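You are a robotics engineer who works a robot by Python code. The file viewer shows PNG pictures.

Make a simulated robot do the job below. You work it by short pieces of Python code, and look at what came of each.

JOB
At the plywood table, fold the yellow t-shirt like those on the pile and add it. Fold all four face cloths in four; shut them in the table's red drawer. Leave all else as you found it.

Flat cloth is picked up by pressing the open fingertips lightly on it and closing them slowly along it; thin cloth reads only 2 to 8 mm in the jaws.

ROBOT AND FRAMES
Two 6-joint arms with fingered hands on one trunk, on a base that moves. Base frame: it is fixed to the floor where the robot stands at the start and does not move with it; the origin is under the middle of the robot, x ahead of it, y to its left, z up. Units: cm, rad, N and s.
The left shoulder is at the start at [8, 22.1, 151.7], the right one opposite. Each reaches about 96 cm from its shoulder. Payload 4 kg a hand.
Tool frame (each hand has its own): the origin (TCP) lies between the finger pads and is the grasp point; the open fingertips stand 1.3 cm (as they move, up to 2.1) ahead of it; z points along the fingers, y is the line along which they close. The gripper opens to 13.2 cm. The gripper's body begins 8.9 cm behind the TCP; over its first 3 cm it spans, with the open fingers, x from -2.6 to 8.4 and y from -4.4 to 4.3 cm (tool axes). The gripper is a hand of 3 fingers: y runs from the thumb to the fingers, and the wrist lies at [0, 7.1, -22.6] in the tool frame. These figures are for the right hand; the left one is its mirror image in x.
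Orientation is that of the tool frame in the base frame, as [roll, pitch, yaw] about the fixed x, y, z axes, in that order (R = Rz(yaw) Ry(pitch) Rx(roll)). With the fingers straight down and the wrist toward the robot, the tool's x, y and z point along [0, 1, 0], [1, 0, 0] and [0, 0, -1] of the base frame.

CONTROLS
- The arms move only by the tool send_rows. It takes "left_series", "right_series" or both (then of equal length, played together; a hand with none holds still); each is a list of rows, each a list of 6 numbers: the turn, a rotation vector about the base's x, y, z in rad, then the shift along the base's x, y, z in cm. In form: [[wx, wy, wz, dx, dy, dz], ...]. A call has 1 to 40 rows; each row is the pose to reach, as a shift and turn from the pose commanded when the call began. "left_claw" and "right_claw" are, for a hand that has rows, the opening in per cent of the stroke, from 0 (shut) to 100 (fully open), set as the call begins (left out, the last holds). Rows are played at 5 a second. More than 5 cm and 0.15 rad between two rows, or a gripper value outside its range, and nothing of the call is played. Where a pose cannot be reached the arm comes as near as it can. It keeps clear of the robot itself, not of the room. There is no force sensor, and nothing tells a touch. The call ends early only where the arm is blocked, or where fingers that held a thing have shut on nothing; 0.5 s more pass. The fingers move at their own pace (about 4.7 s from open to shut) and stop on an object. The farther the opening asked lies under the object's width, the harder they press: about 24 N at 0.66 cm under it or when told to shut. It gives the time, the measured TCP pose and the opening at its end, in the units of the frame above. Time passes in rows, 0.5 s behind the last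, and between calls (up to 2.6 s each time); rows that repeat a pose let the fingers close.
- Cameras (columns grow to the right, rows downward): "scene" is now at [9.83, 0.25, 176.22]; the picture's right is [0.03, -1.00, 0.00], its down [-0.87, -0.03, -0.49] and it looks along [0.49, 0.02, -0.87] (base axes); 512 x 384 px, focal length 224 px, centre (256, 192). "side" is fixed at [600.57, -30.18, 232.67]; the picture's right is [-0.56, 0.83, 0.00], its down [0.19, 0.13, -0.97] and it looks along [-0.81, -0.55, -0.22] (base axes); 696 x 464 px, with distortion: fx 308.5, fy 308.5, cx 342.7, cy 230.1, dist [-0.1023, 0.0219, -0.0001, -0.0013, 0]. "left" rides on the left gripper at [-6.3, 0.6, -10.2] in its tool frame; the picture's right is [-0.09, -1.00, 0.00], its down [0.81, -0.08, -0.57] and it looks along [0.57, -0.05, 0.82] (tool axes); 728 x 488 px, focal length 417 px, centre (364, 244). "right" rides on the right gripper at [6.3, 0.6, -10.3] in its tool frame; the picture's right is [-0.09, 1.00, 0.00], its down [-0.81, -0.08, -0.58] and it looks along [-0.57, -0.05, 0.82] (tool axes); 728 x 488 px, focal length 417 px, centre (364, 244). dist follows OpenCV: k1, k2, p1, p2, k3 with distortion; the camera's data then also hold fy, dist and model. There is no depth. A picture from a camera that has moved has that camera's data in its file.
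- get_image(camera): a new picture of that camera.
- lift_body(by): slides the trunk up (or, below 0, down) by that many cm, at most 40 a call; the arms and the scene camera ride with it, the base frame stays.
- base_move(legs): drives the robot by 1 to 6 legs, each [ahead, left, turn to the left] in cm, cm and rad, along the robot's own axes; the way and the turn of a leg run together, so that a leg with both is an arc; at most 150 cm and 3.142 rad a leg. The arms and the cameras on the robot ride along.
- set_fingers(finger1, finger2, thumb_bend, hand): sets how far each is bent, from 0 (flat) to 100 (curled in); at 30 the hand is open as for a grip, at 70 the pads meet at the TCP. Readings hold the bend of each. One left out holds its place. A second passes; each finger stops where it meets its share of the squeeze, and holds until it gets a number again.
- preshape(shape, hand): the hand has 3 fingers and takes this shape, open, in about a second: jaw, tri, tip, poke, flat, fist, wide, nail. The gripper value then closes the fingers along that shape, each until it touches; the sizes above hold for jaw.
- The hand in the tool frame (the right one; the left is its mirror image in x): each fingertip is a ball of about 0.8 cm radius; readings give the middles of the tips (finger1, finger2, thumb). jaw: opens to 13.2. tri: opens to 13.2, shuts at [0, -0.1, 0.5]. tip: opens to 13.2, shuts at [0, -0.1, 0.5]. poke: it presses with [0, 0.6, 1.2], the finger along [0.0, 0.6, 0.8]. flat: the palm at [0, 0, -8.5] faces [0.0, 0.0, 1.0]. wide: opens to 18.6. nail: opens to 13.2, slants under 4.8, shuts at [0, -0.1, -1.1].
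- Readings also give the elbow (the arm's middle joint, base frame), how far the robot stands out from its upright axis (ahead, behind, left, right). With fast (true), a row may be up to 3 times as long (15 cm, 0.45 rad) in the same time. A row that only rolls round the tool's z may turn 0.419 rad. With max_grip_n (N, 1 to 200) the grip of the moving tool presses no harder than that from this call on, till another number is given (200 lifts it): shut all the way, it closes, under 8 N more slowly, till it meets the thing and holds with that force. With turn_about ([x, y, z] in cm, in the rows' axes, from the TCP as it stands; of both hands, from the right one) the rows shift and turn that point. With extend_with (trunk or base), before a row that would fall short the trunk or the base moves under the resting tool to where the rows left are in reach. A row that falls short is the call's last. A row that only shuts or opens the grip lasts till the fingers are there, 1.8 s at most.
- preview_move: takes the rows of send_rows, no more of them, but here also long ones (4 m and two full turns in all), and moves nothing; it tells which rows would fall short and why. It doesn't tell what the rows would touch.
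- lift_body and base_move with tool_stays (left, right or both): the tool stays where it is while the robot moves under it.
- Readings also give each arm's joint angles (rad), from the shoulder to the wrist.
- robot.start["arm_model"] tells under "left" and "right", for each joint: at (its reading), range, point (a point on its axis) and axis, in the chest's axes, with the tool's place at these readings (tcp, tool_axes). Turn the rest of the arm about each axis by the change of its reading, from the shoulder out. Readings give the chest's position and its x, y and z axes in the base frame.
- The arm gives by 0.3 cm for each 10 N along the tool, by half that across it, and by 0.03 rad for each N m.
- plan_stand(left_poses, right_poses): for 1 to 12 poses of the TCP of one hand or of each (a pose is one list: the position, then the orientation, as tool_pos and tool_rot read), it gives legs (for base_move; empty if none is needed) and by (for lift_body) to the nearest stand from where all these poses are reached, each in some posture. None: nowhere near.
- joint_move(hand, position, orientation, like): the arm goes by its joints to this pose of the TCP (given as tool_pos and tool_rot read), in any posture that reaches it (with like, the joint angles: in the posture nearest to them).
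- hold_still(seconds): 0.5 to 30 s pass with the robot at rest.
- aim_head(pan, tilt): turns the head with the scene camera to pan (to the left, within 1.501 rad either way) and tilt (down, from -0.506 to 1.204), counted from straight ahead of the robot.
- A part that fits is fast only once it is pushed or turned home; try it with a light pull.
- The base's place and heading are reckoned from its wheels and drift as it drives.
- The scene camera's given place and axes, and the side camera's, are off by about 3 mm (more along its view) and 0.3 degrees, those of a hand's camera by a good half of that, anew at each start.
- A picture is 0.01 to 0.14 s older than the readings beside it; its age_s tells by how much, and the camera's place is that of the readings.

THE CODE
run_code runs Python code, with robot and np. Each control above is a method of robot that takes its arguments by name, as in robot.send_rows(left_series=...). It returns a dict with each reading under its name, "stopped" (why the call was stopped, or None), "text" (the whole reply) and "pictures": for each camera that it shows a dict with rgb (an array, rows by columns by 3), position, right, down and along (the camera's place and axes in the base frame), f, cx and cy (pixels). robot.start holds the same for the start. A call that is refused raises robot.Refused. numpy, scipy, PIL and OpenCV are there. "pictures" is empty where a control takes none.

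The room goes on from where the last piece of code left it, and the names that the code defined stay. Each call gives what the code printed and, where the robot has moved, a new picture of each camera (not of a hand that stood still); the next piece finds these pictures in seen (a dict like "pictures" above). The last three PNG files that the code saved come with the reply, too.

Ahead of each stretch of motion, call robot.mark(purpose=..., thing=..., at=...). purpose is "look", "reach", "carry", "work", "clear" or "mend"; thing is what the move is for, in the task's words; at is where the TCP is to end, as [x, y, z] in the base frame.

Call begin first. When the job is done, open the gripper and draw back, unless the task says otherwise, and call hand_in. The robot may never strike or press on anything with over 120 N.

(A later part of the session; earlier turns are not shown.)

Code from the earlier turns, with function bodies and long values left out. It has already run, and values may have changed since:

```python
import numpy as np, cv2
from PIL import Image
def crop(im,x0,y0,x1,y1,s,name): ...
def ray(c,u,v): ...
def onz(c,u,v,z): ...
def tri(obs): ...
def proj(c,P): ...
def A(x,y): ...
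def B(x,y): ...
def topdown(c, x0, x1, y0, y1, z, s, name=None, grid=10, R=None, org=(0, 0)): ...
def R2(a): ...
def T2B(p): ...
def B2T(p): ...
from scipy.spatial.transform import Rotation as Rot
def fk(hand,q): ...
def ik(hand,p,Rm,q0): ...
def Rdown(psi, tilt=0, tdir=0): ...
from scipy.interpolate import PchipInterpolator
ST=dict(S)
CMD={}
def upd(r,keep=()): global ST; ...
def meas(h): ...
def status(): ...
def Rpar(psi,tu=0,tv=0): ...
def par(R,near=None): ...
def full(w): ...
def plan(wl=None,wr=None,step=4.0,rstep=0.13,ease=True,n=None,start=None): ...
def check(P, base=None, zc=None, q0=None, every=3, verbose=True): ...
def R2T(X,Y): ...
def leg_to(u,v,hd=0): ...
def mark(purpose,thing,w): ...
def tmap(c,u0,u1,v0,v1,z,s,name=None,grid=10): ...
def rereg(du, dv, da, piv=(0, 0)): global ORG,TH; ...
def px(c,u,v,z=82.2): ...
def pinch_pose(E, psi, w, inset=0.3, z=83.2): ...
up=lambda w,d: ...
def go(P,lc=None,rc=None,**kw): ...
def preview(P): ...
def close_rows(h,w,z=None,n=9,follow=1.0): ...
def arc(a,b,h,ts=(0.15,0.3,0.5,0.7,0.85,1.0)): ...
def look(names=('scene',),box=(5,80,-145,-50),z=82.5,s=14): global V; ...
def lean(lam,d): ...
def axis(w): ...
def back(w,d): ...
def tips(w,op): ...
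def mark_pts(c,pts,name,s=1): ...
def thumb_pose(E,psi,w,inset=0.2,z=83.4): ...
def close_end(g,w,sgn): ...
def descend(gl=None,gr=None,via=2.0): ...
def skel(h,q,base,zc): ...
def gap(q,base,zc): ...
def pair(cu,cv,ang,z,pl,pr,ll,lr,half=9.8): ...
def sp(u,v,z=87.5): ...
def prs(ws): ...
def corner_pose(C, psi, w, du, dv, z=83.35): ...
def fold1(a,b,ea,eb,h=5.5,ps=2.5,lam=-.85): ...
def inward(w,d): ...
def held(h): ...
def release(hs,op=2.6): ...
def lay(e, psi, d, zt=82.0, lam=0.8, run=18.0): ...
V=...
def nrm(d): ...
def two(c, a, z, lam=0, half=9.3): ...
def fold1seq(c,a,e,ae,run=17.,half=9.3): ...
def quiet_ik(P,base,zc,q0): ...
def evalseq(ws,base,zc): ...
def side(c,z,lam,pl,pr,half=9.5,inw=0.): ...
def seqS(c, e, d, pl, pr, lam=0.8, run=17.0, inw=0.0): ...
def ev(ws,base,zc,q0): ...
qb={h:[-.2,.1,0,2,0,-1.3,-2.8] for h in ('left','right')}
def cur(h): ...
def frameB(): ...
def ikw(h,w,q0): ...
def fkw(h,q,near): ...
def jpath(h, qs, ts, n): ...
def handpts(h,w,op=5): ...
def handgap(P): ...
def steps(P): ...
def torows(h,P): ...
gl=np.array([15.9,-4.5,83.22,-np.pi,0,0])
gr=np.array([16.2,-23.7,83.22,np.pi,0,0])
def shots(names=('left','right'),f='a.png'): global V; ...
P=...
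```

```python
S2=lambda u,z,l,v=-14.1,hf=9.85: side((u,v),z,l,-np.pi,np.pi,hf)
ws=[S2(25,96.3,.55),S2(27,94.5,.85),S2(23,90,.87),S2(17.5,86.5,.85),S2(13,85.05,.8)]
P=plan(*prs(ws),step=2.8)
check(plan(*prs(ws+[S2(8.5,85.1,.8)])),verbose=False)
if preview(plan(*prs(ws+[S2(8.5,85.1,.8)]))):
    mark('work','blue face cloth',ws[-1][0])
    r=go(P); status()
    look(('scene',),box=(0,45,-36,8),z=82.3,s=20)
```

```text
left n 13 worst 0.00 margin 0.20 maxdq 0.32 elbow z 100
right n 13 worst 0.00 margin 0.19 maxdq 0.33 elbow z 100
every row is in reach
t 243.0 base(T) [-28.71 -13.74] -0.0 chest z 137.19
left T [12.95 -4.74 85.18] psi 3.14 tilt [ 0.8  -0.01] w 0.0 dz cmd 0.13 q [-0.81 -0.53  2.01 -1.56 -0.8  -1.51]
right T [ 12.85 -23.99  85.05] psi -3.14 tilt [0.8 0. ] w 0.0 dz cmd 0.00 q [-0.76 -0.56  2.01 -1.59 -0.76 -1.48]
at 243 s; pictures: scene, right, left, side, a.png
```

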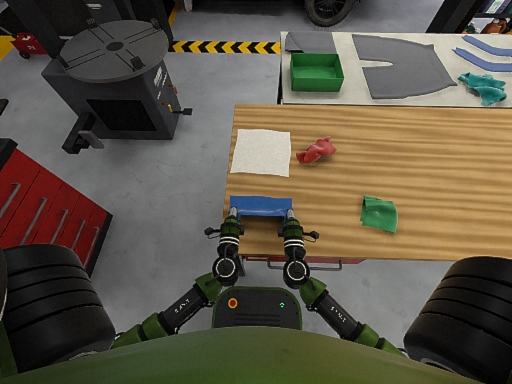

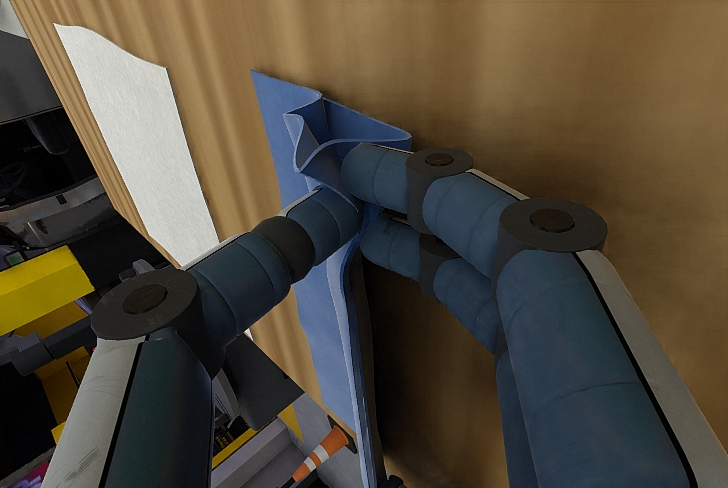

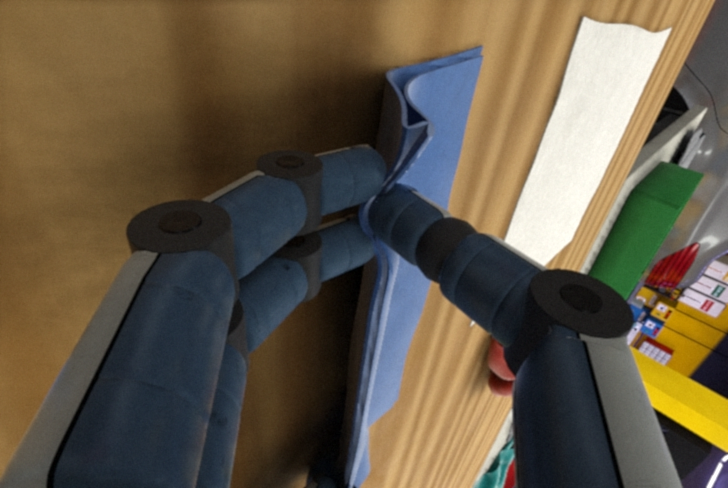

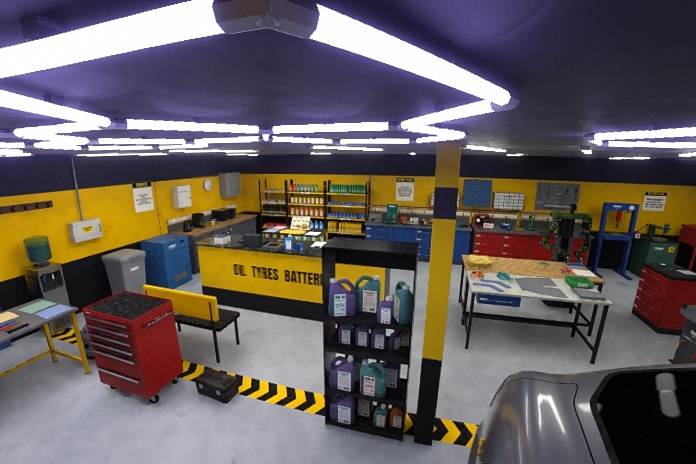

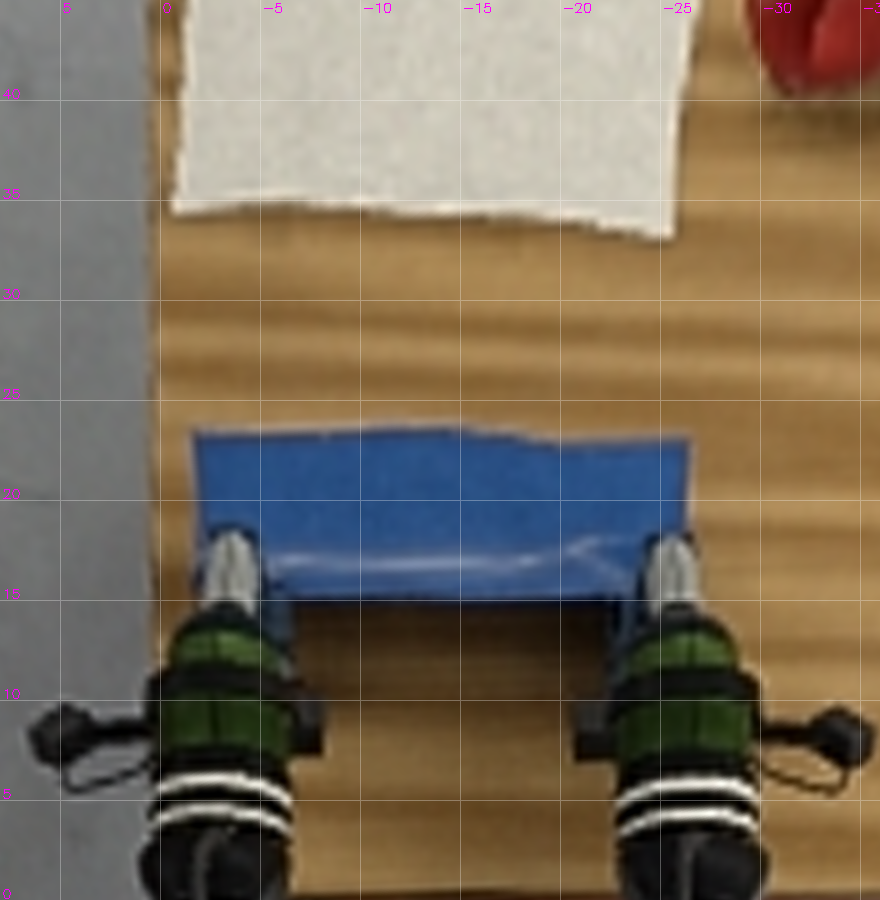

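```python
V['right']=robot.get_image(camera='right')['pictures']['right']; V['left']=robot.get_image(camera='left')['pictures']['left']
gam=lambda im,g=.65:(np.clip((im/255.)**g,0,1)*255).astype(np.uint8)
crop(gam(V['right']['rgb']),235,50,445,240,6,'a.png'); crop(gam(V['left']['rgb']),340,30,500,220,5,'b.png')
for p in [(252,70),(321,94),(411,137),(406,147)]: print(px(V['right'],*p,82.25))
for p in [(481,46),(387,70)]: print(px(V['left'],*p,82.25))
```

```text
[ 22.38 -26.44  82.25]
[ 17.74 -26.07  82.25]
[ 13.44 -25.36  82.25]
[ 13.66 -24.97  82.25]
[22.7  -1.25 82.25]
[16.77 -1.63 82.25]
at 243 s; pictures: a.png, b.png
```

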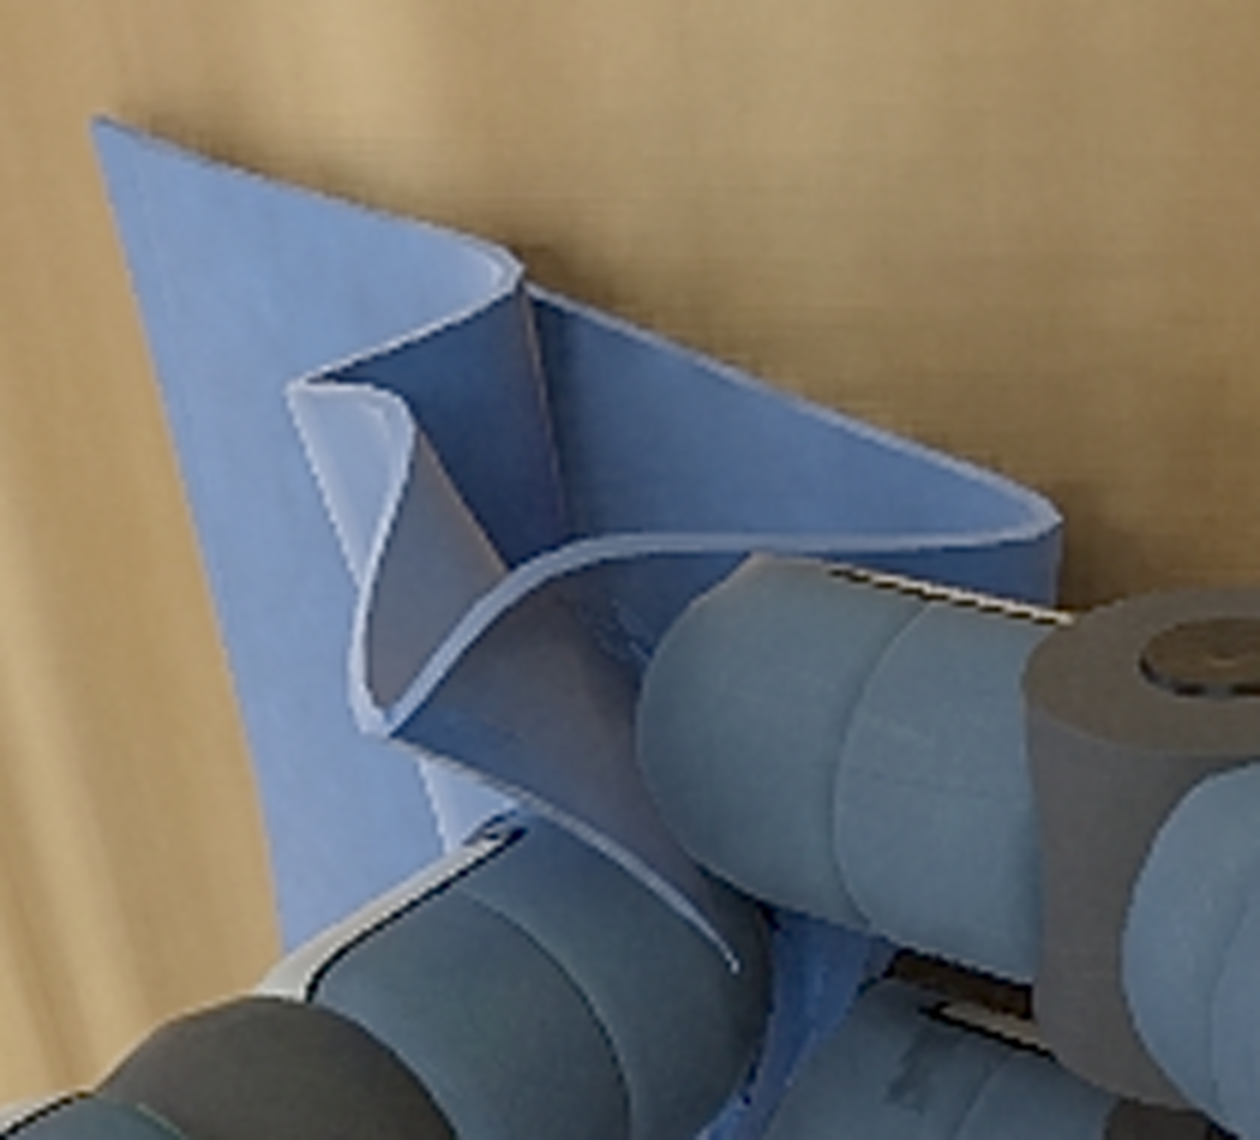

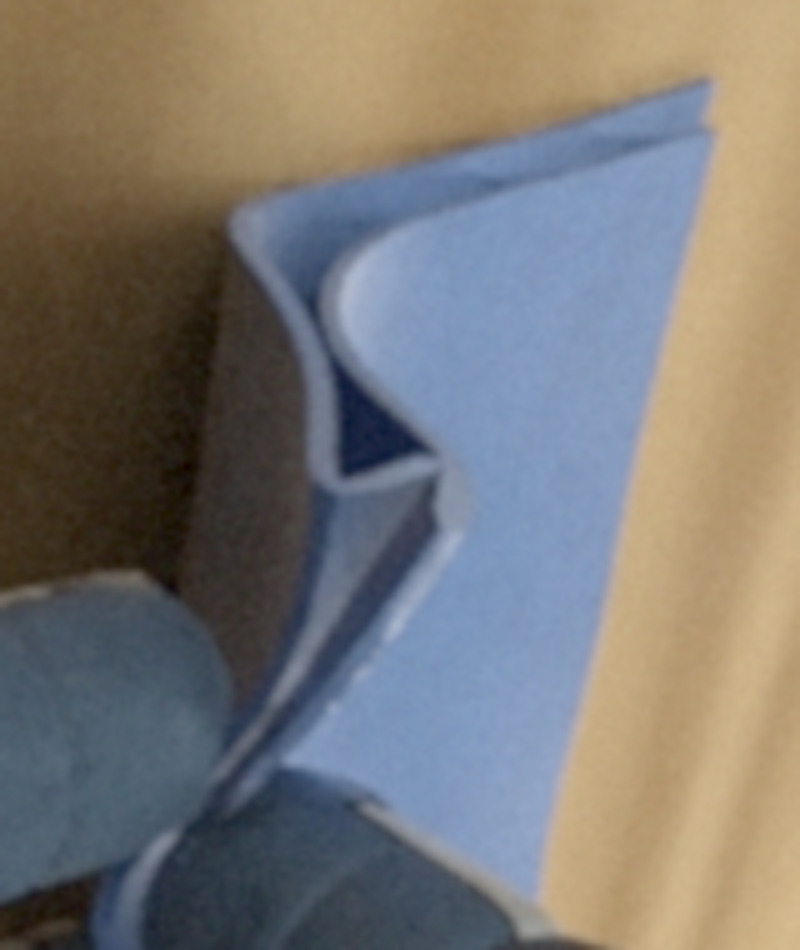

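```python
a=S2(8.5,85.1,.8); b=S2(7,88.5,.68)
wl=[a[0],b[0],[12,0,93,-np.pi,.4,0],[26,5,94,-3.0,.1,0]]
wr=[a[1],b[1],[11,-20,92.5,2.5,.35,0],[16.5,-14,91,1.57,0,0]]
P=plan(wl,wr,step=3.6,rstep=.14); check(P,verbose=False); print(handgap(P).min())
if preview(P):
    mark('clear','blue face cloth',wr[-1])
    release(['left','right'],2.5)
    P1={h:A[:5] for h,A in P.items()}; P2={h:A[5:] for h,A in P.items()}
    r=go(P); status()
    look(('scene','right'),box=(4,32,-30,2),z=82.4,s=28)
```

```text
left n 17 worst 0.00 margin 0.08 maxdq 0.27 elbow z 100
right n 17 worst 8.74 margin 0.00 maxdq 0.25 elbow z 100
11.11768924716549
right hand would fall short: row 13, 14, 15, 16, 17 (row 13: joint 5 at its end (1 is at the shoulder); short by 0.7 cm and 0.087 rad; the last pose is in reach with the trunk moved by 15.0 cm; with extend_with the robot looks for a place from which the rows are in reach)
at 243 s; pictures: scene, side
```

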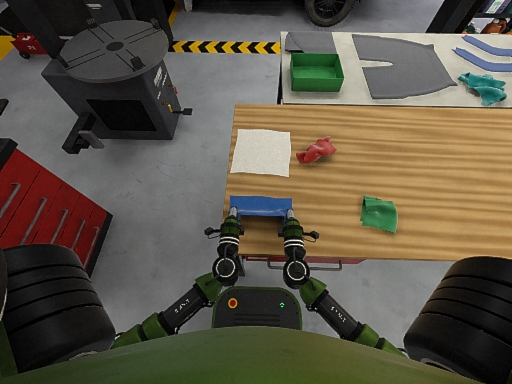

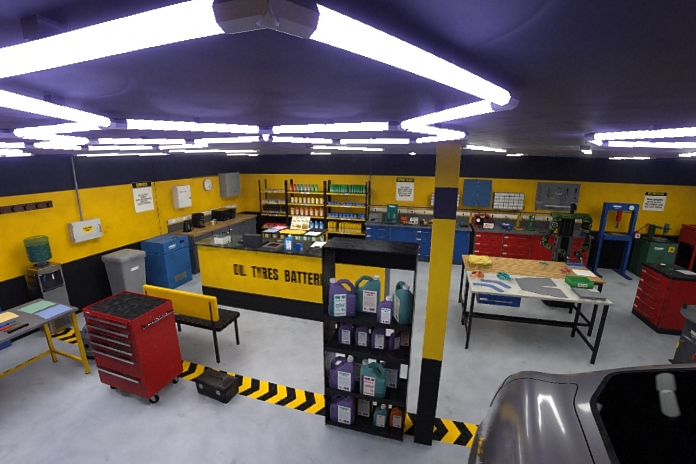

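```python
def ikb(h,X,Y,z,psi,zc,q0,tu=0,tv=0):
    return ik(h,np.array([X-.25,Y,z-zc]),Rdown(psi,np.hypot(tu,tv),np.arctan2(tv,tu)),np.array(q0,float))
for zc in (137.2,145,152):
    print('zc',zc)
    for Y in (0,-10,-20,-30):
        row=[]
        for X in (45,50,55,60,65,70):
            ok=[p for p in (1.2,1.4,1.57,1.7,1.85,2.0,2.2) if (lambda r:r[1]<.1 and r[2]>.04)(ikb('right',X,Y,83.4,p,zc,[-.3,.2,0,1.6,-.8,-1.7,-1.5]))]
            row.append(min(ok) if ok else None)
        print(' Y',Y,row)
```

```text
zc 137.2
 Y 0 [2.0, 1.85, 1.7, 1.4, 1.4, 2.2]
 Y -10 [1.85, 1.7, 1.57, 1.4, 1.2, 1.57]
 Y -20 [1.57, 1.57, 1.4, 1.4, 1.2, 1.4]
 Y -30 [1.4, 1.4, 1.2, 1.2, 1.2, 1.2]
zc 145
 Y 0 [1.7, 1.57, 1.2, 1.4, 2.2, None]
 Y -10 [1.57, 1.4, 1.2, 1.2, 1.57, 2.2]
 Y -20 [1.4, 1.2, 1.2, 1.2, 1.2, 1.85]
 Y -30 [1.2, 1.2, 1.2, 1.2, 1.2, 1.85]
zc 152
 Y 0 [1.2, 1.2, 1.57, 2.2, None, None]
 Y -10 [1.2, 1.2, 1.2, 1.57, None, None]
 Y -20 [1.2, 1.2, 1.2, 1.2, 2.0, None]
 Y -30 [1.2, 1.2, 1.2, 1.2, 1.85, None]
at 243 s; pictures: none, as the robot has not moved
```

```python
def fold2(c,e,psi,d,psi0=None,run=17.,lam=.8):
    ws=lay(e,psi,d,lam=lam,run=run); psi0=psi if psi0 is None else psi0
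    c=np.array(c,float); l=ws[0]
    return [np.r_[c,87.5,psi0,0,0],np.r_[c+(l[:2]-c)*.45,95,(psi0+psi)/2,l[4:]*.5]]+ws
def out_of(e,d,s=4.5):
    a=np.array(e).copy(); a[:2]+=s*nrm(d); a[2]+=.1
    b=np.array(e).copy(); b[:2]+=(s+2)*nrm(d); b[2]+=3.5; b[4:]*=.85
    return [a,b]
for zc in (147,149):
    g=np.array([16.8,-14,83.35,1.57,0,0]); ws=fold2(g[:2],(16,-42),1.57,-1.57)
    allw=[[12,-19,93,2.4,.3,0],[16.5,-14.5,88,1.68,0.05,0],g]+ws+out_of(ws[-1],-1.57)
    P=plan(None,allw,start={'right':up(a[1],zc-137.2)})
    check(P,zc=zc,every=3)
```

```text
r 0 [  8.62 -23.72  94.89   3.11   0.77   0.  ] [-0.97 -0.61  2.06 -1.53 -0.98 -1.47] e 0.00 m 0.51
r 3 [  9.79 -21.88  94.46   2.84   0.56   0.  ] [-0.9  -0.48  2.1  -1.18 -1.15 -1.62] e 0.00 m 0.46
r 6 [ 11.44 -19.69  93.39   2.51   0.35   0.  ] [-0.82 -0.27  2.03 -0.95 -1.44 -1.64] e 0.00 m 0.53
r 9 [ 13.63 -17.33  91.99   2.15   0.2    0.  ] [-0.76 -0.06  1.86 -0.84 -1.73 -1.5 ] e 0.00 m 0.28
r 12 [ 16.08 -15.01  89.28   1.78   0.09   0.  ] [-0.69  0.14  1.57 -0.71 -1.94 -1.24] e 0.00 m 0.07
r 15 [ 16.8  -14.    87.36   1.57   0.     0.  ] [-0.65  0.25  1.37 -0.6  -2.01 -1.07] e 0.48 m 0.00
r 18 [ 16.25 -21.08  95.     1.57  -0.     0.27] [-0.39  0.06  1.85 -0.44 -2.01 -1.36] e 1.48 m 0.00
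r 21 [ 15.99 -28.72  92.12   1.57  -0.     0.65] [ 0.03 -0.03  1.85 -0.05 -1.82 -1.61] e 0.00 m 0.18
r 24 [ 16.   -38.89  85.9    1.57  -0.     0.8 ] [ 0.37  0.03  1.56  0.09 -1.63 -1.94] e 0.00 m 0.38
r 27 [ 16.   -48.16  87.29   1.57  -0.     0.72] [ 0.54  0.12  1.52  0.02 -1.65 -2.11] e 0.00 m 0.35
r 28 [ 16.01 -48.5   88.5    1.57  -0.     0.68] [ 0.53  0.11  1.57 -0.02 -1.68 -2.1 ] e 0.00 m 0.33
right n 29 worst 2.93 margin 0.00 maxdq 0.19 elbow z 109
r 0 [  8.62 -23.72  96.76   3.11   0.77   0.  ] [-0.97 -0.61  2.05 -1.53 -0.98 -1.46] e 0.00 m 0.51
r 3 [  9.79 -21.88  95.47   2.84   0.56   0.  ] [-0.9  -0.47  2.07 -1.19 -1.14 -1.59] e 0.00 m 0.49
r 6 [ 11.44 -19.69  93.63   2.51   0.35   0.  ] [-0.82 -0.28  1.98 -0.96 -1.41 -1.59] e 0.00 m 0.58
r 9 [ 13.63 -17.33  91.77   2.15   0.2    0.  ] [-0.76 -0.07  1.8  -0.83 -1.69 -1.45] e 0.00 m 0.32
r 12 [ 16.08 -15.01  89.25   1.78   0.09   0.  ] [-0.69  0.14  1.52 -0.7  -1.89 -1.2 ] e 0.00 m 0.11
r 15 [ 16.8  -14.    87.36   1.57   0.     0.  ] [-0.66  0.25  1.31 -0.59 -1.98 -1.04] e 0.00 m 0.03
r 18 [ 16.25 -21.08  95.     1.57  -0.     0.27] [-0.4   0.06  1.81 -0.44 -2.01 -1.33] e 0.22 m 0.00
r 21 [ 15.99 -28.72  92.12   1.57  -0.     0.65] [ 0.03 -0.04  1.8  -0.05 -1.77 -1.61] e 0.00 m 0.24
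r 24 [ 16.   -38.89  85.9    1.57  -0.     0.8 ] [ 0.37  0.04  1.49  0.09 -1.57 -1.94] e 0.00 m 0.43
r 27 [ 16.   -48.16  87.29   1.57  -0.     0.72] [ 0.54  0.13  1.45  0.02 -1.6  -2.11] e 0.00 m 0.41
r 28 [ 16.01 -48.5   88.5    1.57  -0.     0.68] [ 0.53  0.11  1.52 -0.02 -1.62 -2.1 ] e 0.00 m 0.38
right n 29 worst 1.70 margin 0.00 maxdq 0.21 elbow z 111
at 243 s; pictures: none, as the robot has not moved
```

```python
a=S2(8.3,85.2,.8)
mark('clear','blue face cloth',up(a[1],12))
release(['left','right'],2.5)
r=go(plan([a[0]],[a[1]],step=2.2,ease=False))
r=upd(robot.lift_body(by=12.3)); status()
look(('scene',),box=(4,32,-30,2),z=82.4,s=28)
```

```text
open [2.46, 2.46]
t 247.3 base(T) [-28.72 -13.74] -0.0 chest z 149.55
left T [ 8.21 -4.51 97.57] psi 3.14 tilt [0.8 0. ] w 2.46 dz cmd 0.00 q [-1.03 -0.61  2.05 -1.56 -1.03 -1.46]
right T [  8.21 -24.26  97.47] psi -3.14 tilt [ 0.8  -0.01] w 2.43 dz cmd 0.00 q [-0.99 -0.64  2.05 -1.59 -0.99 -1.44]
at 247 s; pictures: scene, right, left, side, a.png
```

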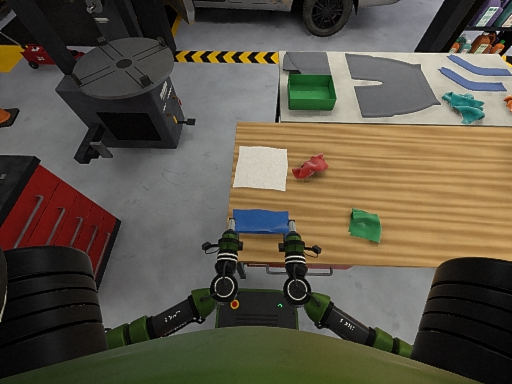

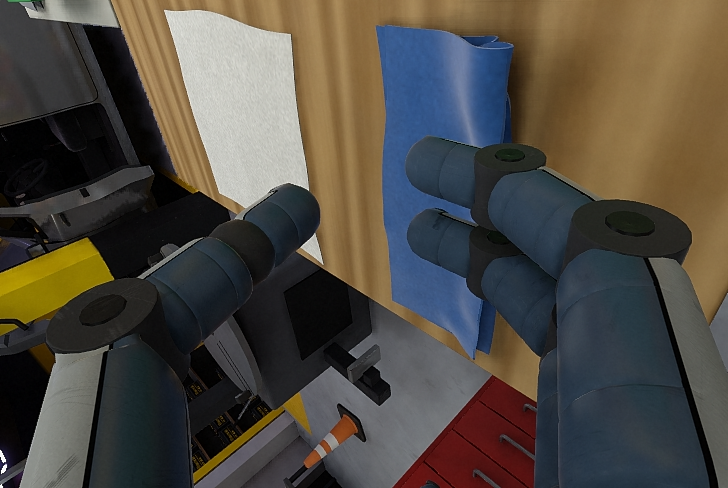

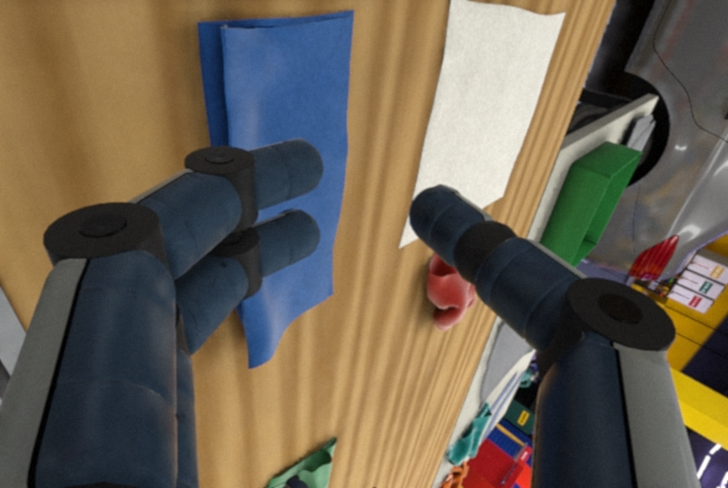

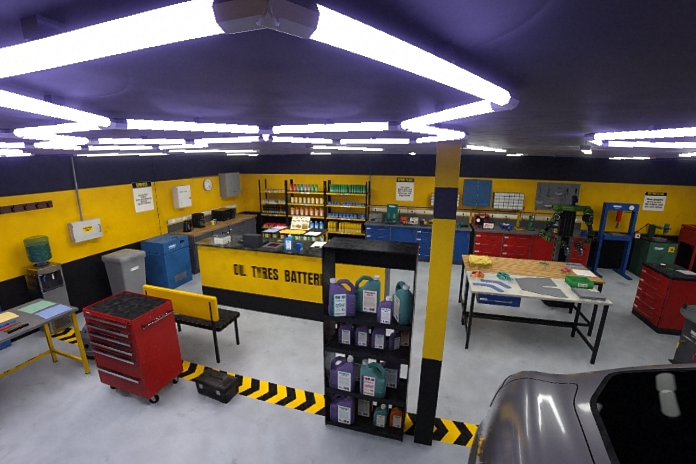

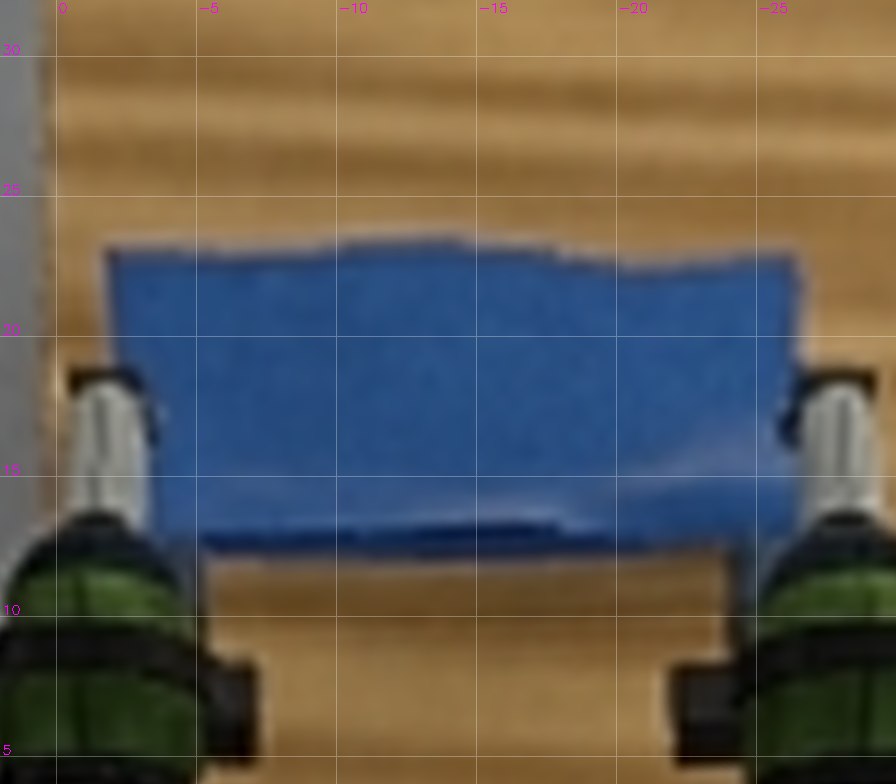

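```python
for n in ('left','right'): V[n]=robot.get_image(camera=n)['pictures'][n]
A_=cv2.resize(gam(V['left']['rgb'])[0:90,185:365],None,fx=6,fy=6,interpolation=cv2.INTER_CUBIC)
B_=cv2.resize(gam(V['right']['rgb'])[10:130,360:540],None,fx=6,fy=6,interpolation=cv2.INTER_CUBIC)
Image.fromarray(np.vstack([A_,B_])).save('a.png')
tmap(V['left'],4,32,-30,2,82.3,28,'b.png',2); tmap(V['right'],4,32,-30,2,82.3,28,'c.png',2)
```

```text
at 247 s; pictures: a.png, b.png, c.png
```

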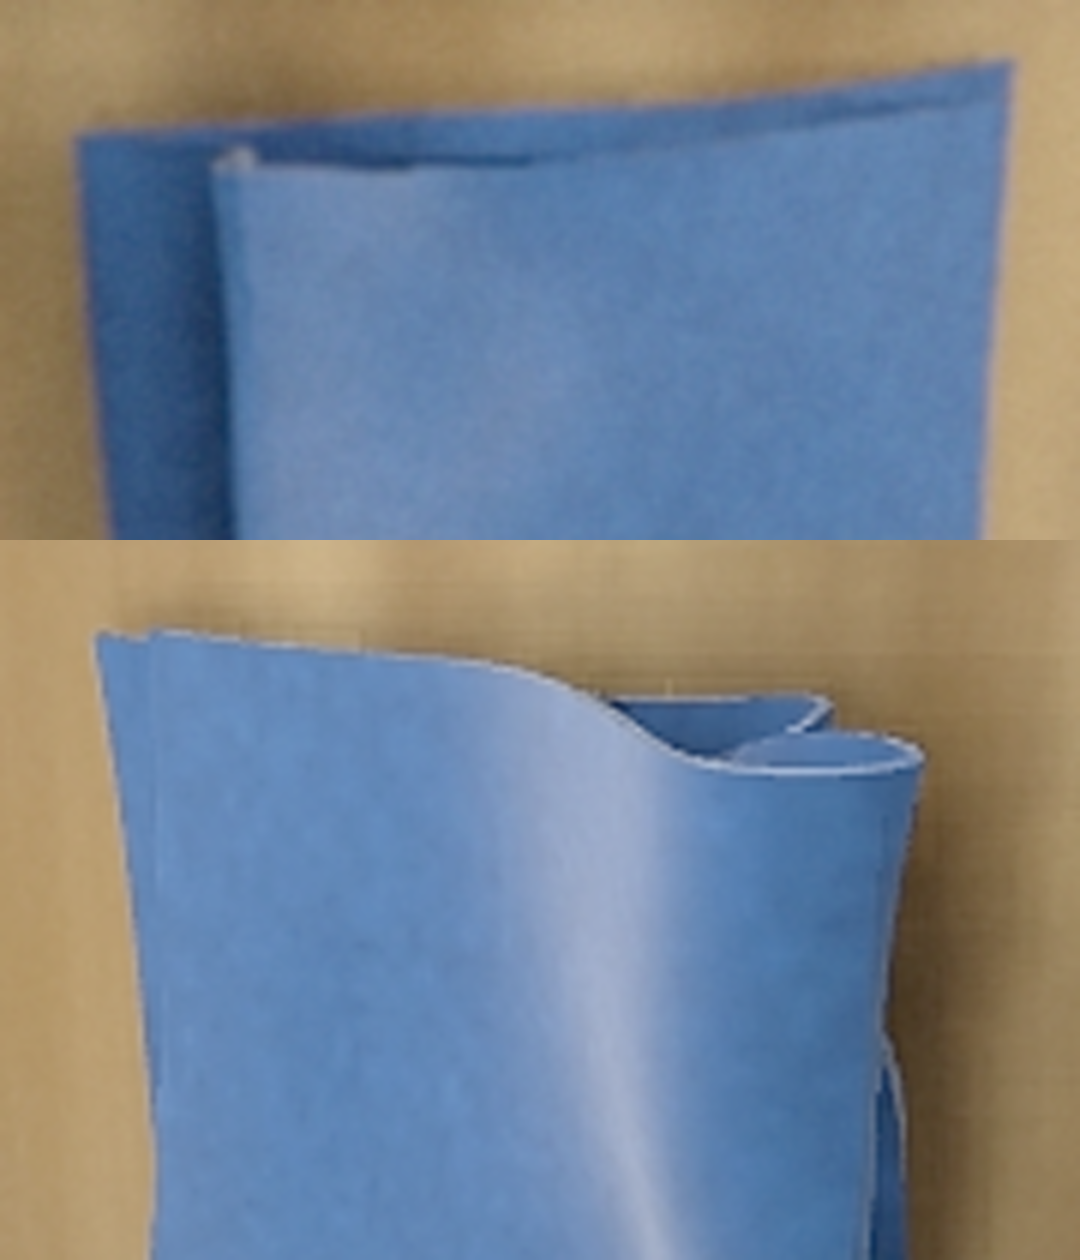

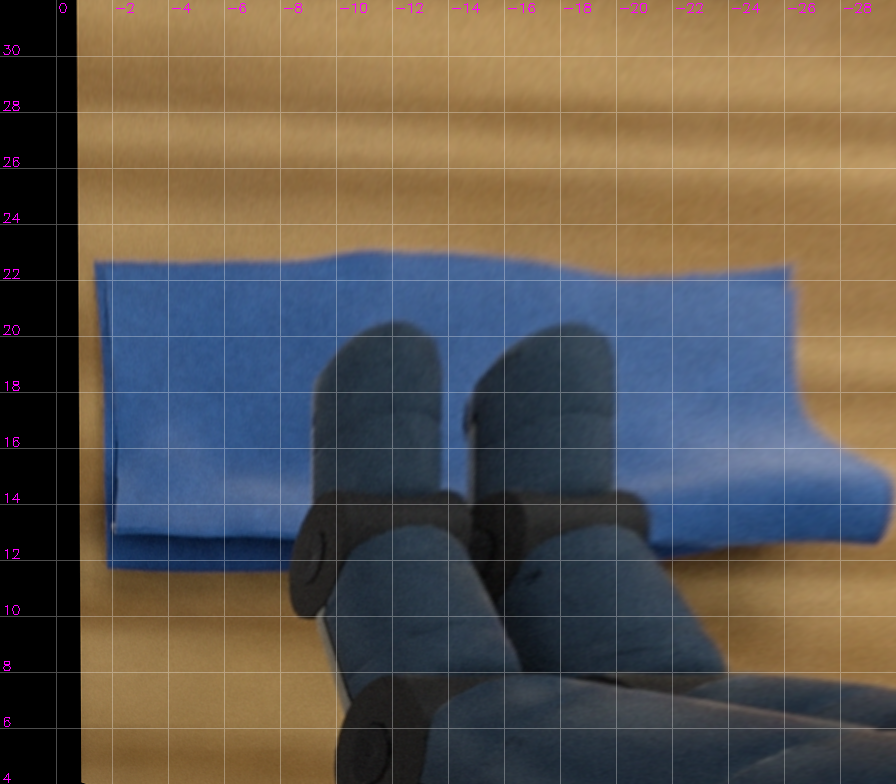

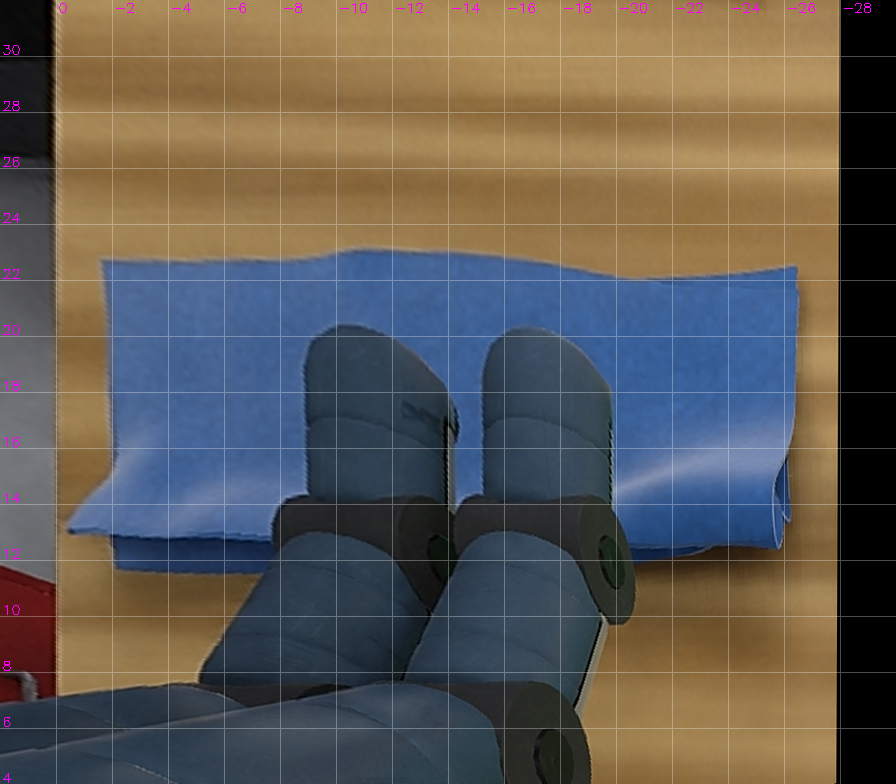

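```python
g=np.array([17.3,-14.0,83.27,1.57,0,0])
wl=[[14,5,99,-np.pi,.5,0],[24,11,101,-3.0,.2,0],[30,11,102,-2.95,.1,0],[31,11,102,-2.95,.1,0]]
wr=[[12,-20,93.5,2.45,.35,0],[16.6,-14.8,88,1.72,0.06,0],up(g,2.0),up(g,.5)]
P=plan(wl,wr,step=4,rstep=.14); P={'left':np.vstack([P['left'],P['left'][-1]]),'right':np.vstack([P['right'],g])}
print(handgap(P).min()); check(P,verbose=False)
if preview(P):
    mark('reach','blue face cloth',g)
    r=go(P,lc=5/.132,rc=5.5/.132); status()
    if not r['bad']:
        mark('work','blue face cloth',g)
        r=go({'right':np.array([g])},rc=0); print(held('right'))
        shots(('right',))
```

```text
18.576890597840976
left n 17 worst 1.06 margin 0.00 maxdq 0.34 elbow z 112
right n 17 worst 0.00 margin 0.09 maxdq 0.13 elbow z 112
left hand would fall short: row 10, 11, 12 (row 10: joint 6 at its end (1 is at the shoulder); short by 1.1 cm and 0.017 rad; another posture of the arm reaches the last pose; with extend_with the robot looks for a place from which the rows are in reach)
at 247 s; pictures: scene, side
```

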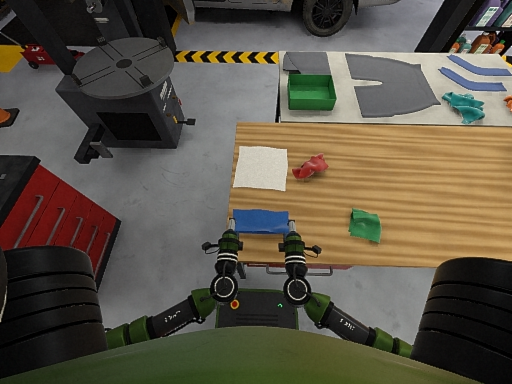

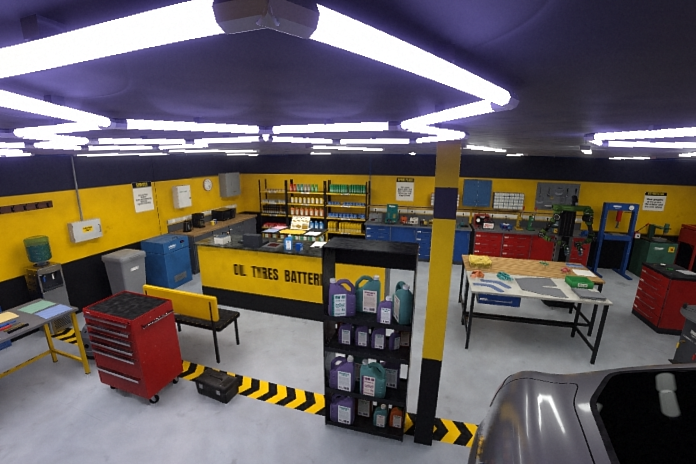

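```python
wl=[[14,3,99,-3.05,.5,0],[24,7,101,-2.9,.2,0],[30,7,102,-2.85,.1,0],[31,7,102,-2.85,.1,0]]
P=plan(wl,wr,step=4,rstep=.14); P={'left':np.vstack([P['left'],P['left'][-1]]),'right':np.vstack([P['right'],g])}
print(handgap(P).min()); check(P,verbose=False)
if preview(P):
    mark('reach','blue face cloth',g)
    r=go(P,lc=5/.132,rc=5.5/.132); status()
    if not r['bad']:
        mark('work','blue face cloth',g)
        r=go({'right':np.array([g])},rc=0); print(held('right'))
```

```text
14.56398540513369
left n 17 worst 0.00 margin 0.22 maxdq 0.22 elbow z 112
right n 17 worst 0.00 margin 0.09 maxdq 0.13 elbow z 112
every row is in reach
t 251.3 base(T) [-28.72 -13.74] -0.0 chest z 149.54
left T [ 31.02   7.06 102.04] psi -2.85 tilt [ 0.1 -0. ] w 4.89 dz cmd 0.04 q [-0.08  0.16  1.83 -0.26 -1.24 -2.77]
right T [ 17.33 -13.83  83.53] psi 1.57 tilt [0. 0.] w 5.43 dz cmd 0.26 q [-0.65  0.28  1.15 -0.56 -1.85 -0.96]
[0.23 0.23]
at 255 s; pictures: scene, right, left, side
```

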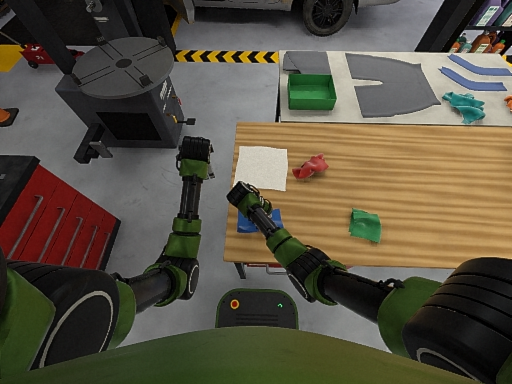

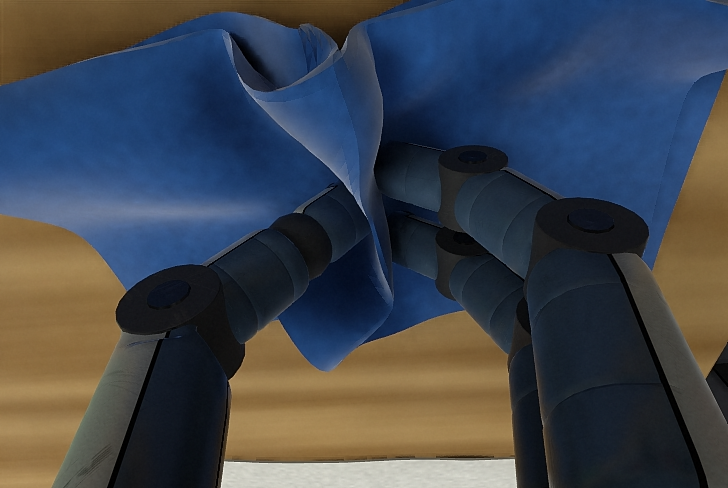

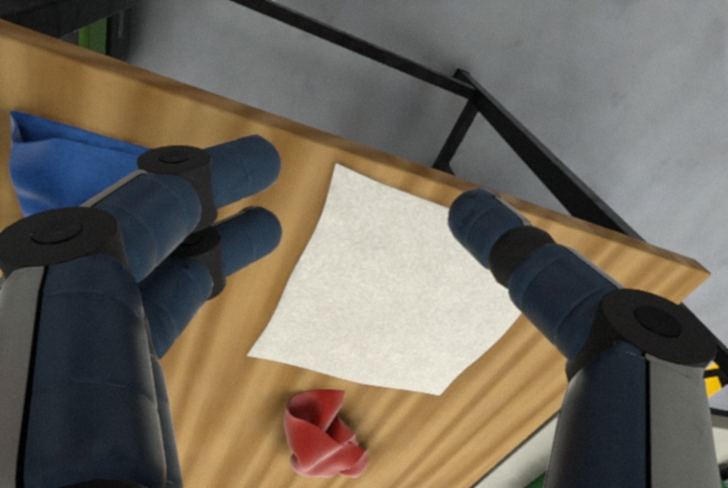

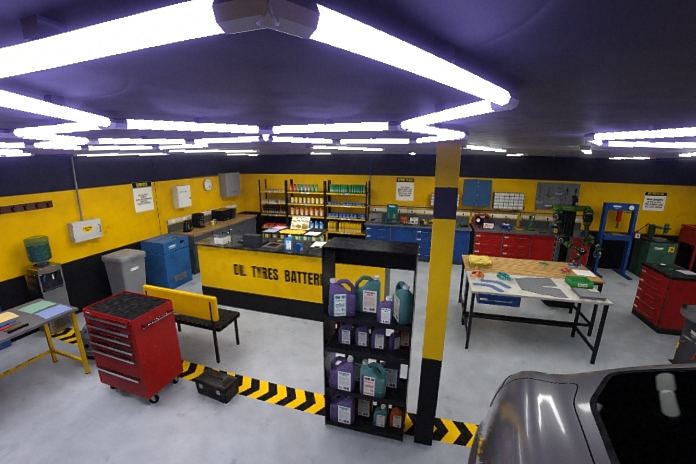

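```python
w=np.array([17,-22,96.3,1.57,0.1,.5])
P=plan(None,[[17.3,-14.5,87.5,1.6,.05,.05],[17.2,-17.5,93.5,1.62,.12,.28],w],step=3)
mark('work','blue face cloth',w)
if preview(P):
    r=go(P); print(held('right')); shots(('right','left')); crop(V['scene']['rgb'],235,170,325,250,12,'b.png')
```

```text
every row is in reach
[0.23 0.23]
at 257 s; pictures: scene, right, side, a.png, b.png
```

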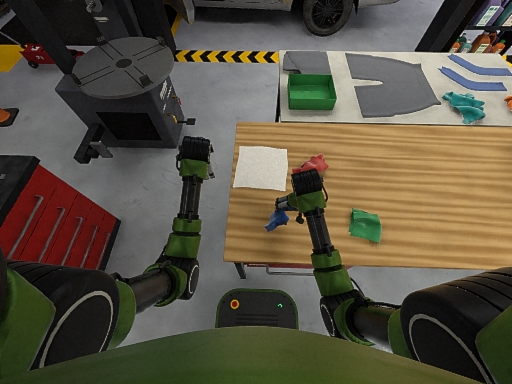

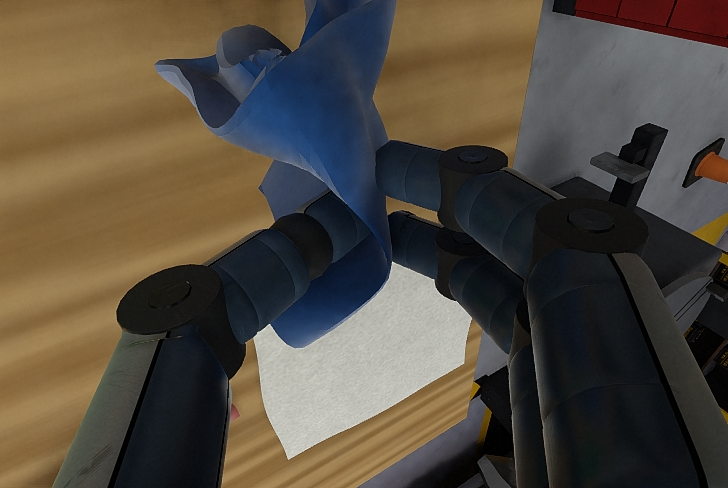

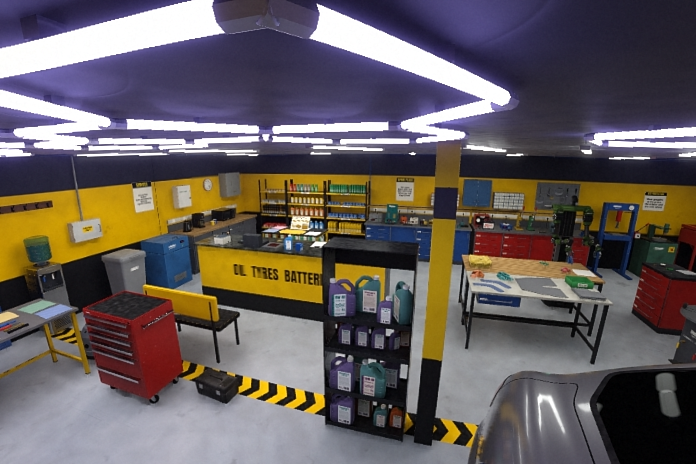

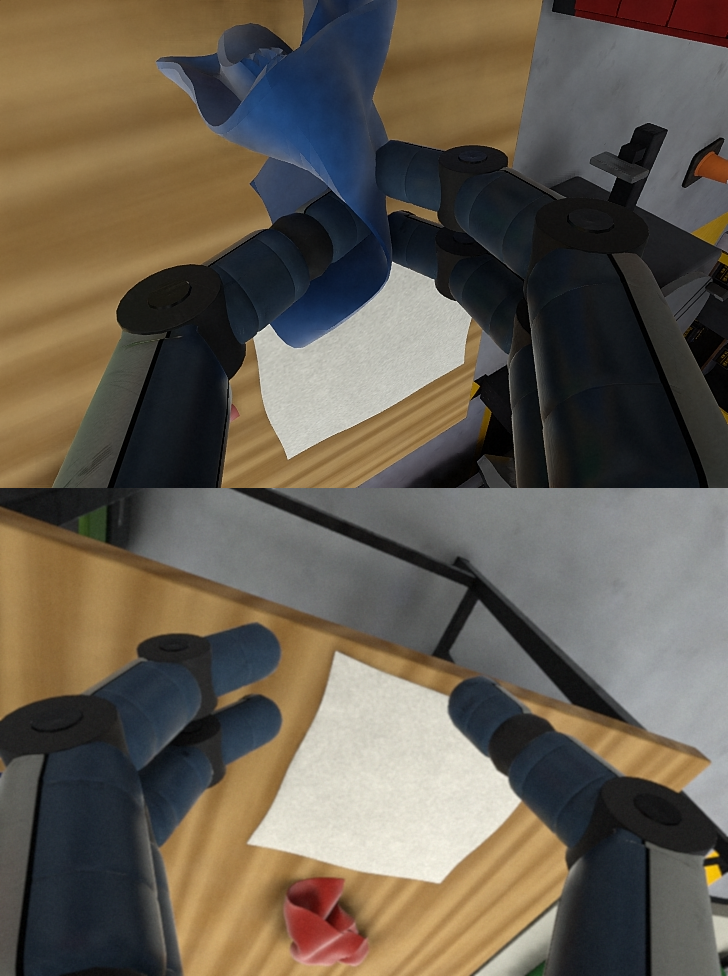

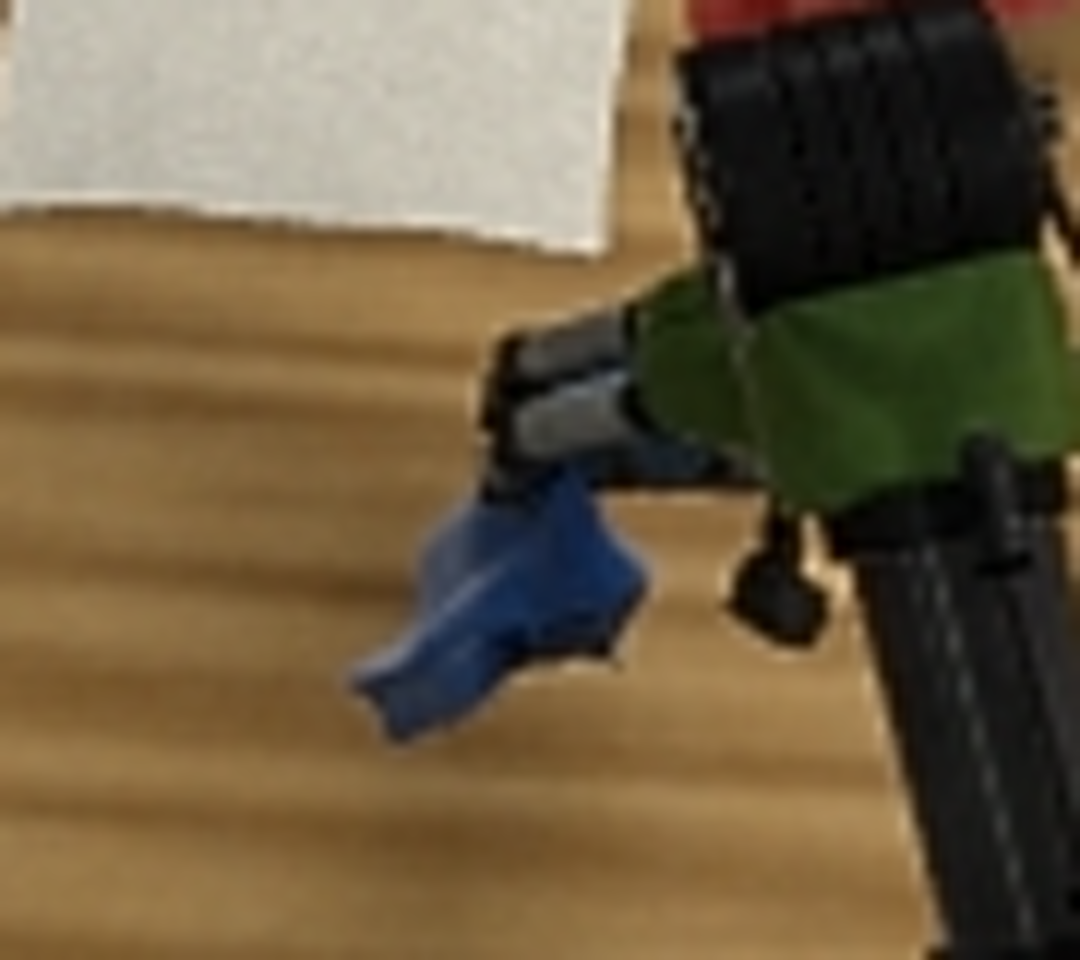

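```python
d=2.62
def lay2(e,psi,d,zt=82.0,lam=.8,run=16.,hang=12.5):
    n=nrm(d); e=np.array(e,float)
    return [np.r_[e-n*s,zt+z,psi,lean(l*lam/.8,d+np.pi)] for s,z,l in ((run,hang,.8),(run*.72,hang*.68,.87),(run*.33,4.6,.85),(0,3.0,.8))]
ws=lay2((14,-37.5),d,d); e=ws[-1]
wr=[[22,-35,97,2.05,.35,.1]]+ws
P=plan(None,wr,step=3.0); Pf=plan(None,wr+out_of(e,d),step=3)
check(Pf,every=4)
if preview(Pf):
    mark('work','blue face cloth',e)
    r=go(P); status(); look(('scene',),box=(2,36,-56,-22),z=82.4,s=28)
```

```text
r 0 [ 17.32 -22.93  96.41   1.6    0.11   0.48] [-0.25 -0.03  1.93 -0.26 -1.83 -1.38] e 0.00 m 0.18
r 4 [ 20.85 -32.39  96.98   1.94   0.29   0.19] [-0.17 -0.12  2.   -0.55 -1.45 -1.7 ] e 0.00 m 0.55
r 8 [ 24.66 -40.05  96.64   2.31   0.48  -0.11] [-0.1  -0.19  1.92 -0.86 -0.94 -1.86] e 0.00 m 0.64
r 12 [ 27.47 -45.24  93.85   2.62   0.71  -0.41] [-0.04 -0.2   1.65 -1.68 -0.57 -1.42] e 0.00 m 0.92
r 16 [ 19.14 -40.45  86.88   2.62   0.74  -0.43] [-0.28 -0.33  1.51 -1.89 -0.87 -1.07] e 0.00 m 0.83
r 20 [  9.31 -34.8   85.75   2.62   0.67  -0.39] [-0.77 -0.46  1.61 -1.6  -1.28 -1.16] e 0.00 m 0.69
r 22 [  8.36 -34.26  88.5    2.62   0.59  -0.34] [-0.76 -0.52  1.79 -1.46 -1.24 -1.33] e 0.00 m 0.64
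right n 23 worst 0.00 margin 0.18 maxdq 0.36 elbow z 112
every row is in reach
t 262.0 base(T) [-28.72 -13.74] -0.0 chest z 149.53
left T [ 31.08   7.   102.04] psi -2.85 tilt [0.1 0. ] w 4.89 dz cmd 0.04 q [-0.08  0.17  1.83 -0.26 -1.24 -2.77]
right T [ 14.04 -37.55  84.99] psi 2.61 tilt [ 0.69 -0.4 ] w 0.0 dz cmd -0.01 q [-0.5  -0.4   1.54 -1.75 -1.05 -1.11]
at 262 s; pictures: scene, right, side, a.png
```

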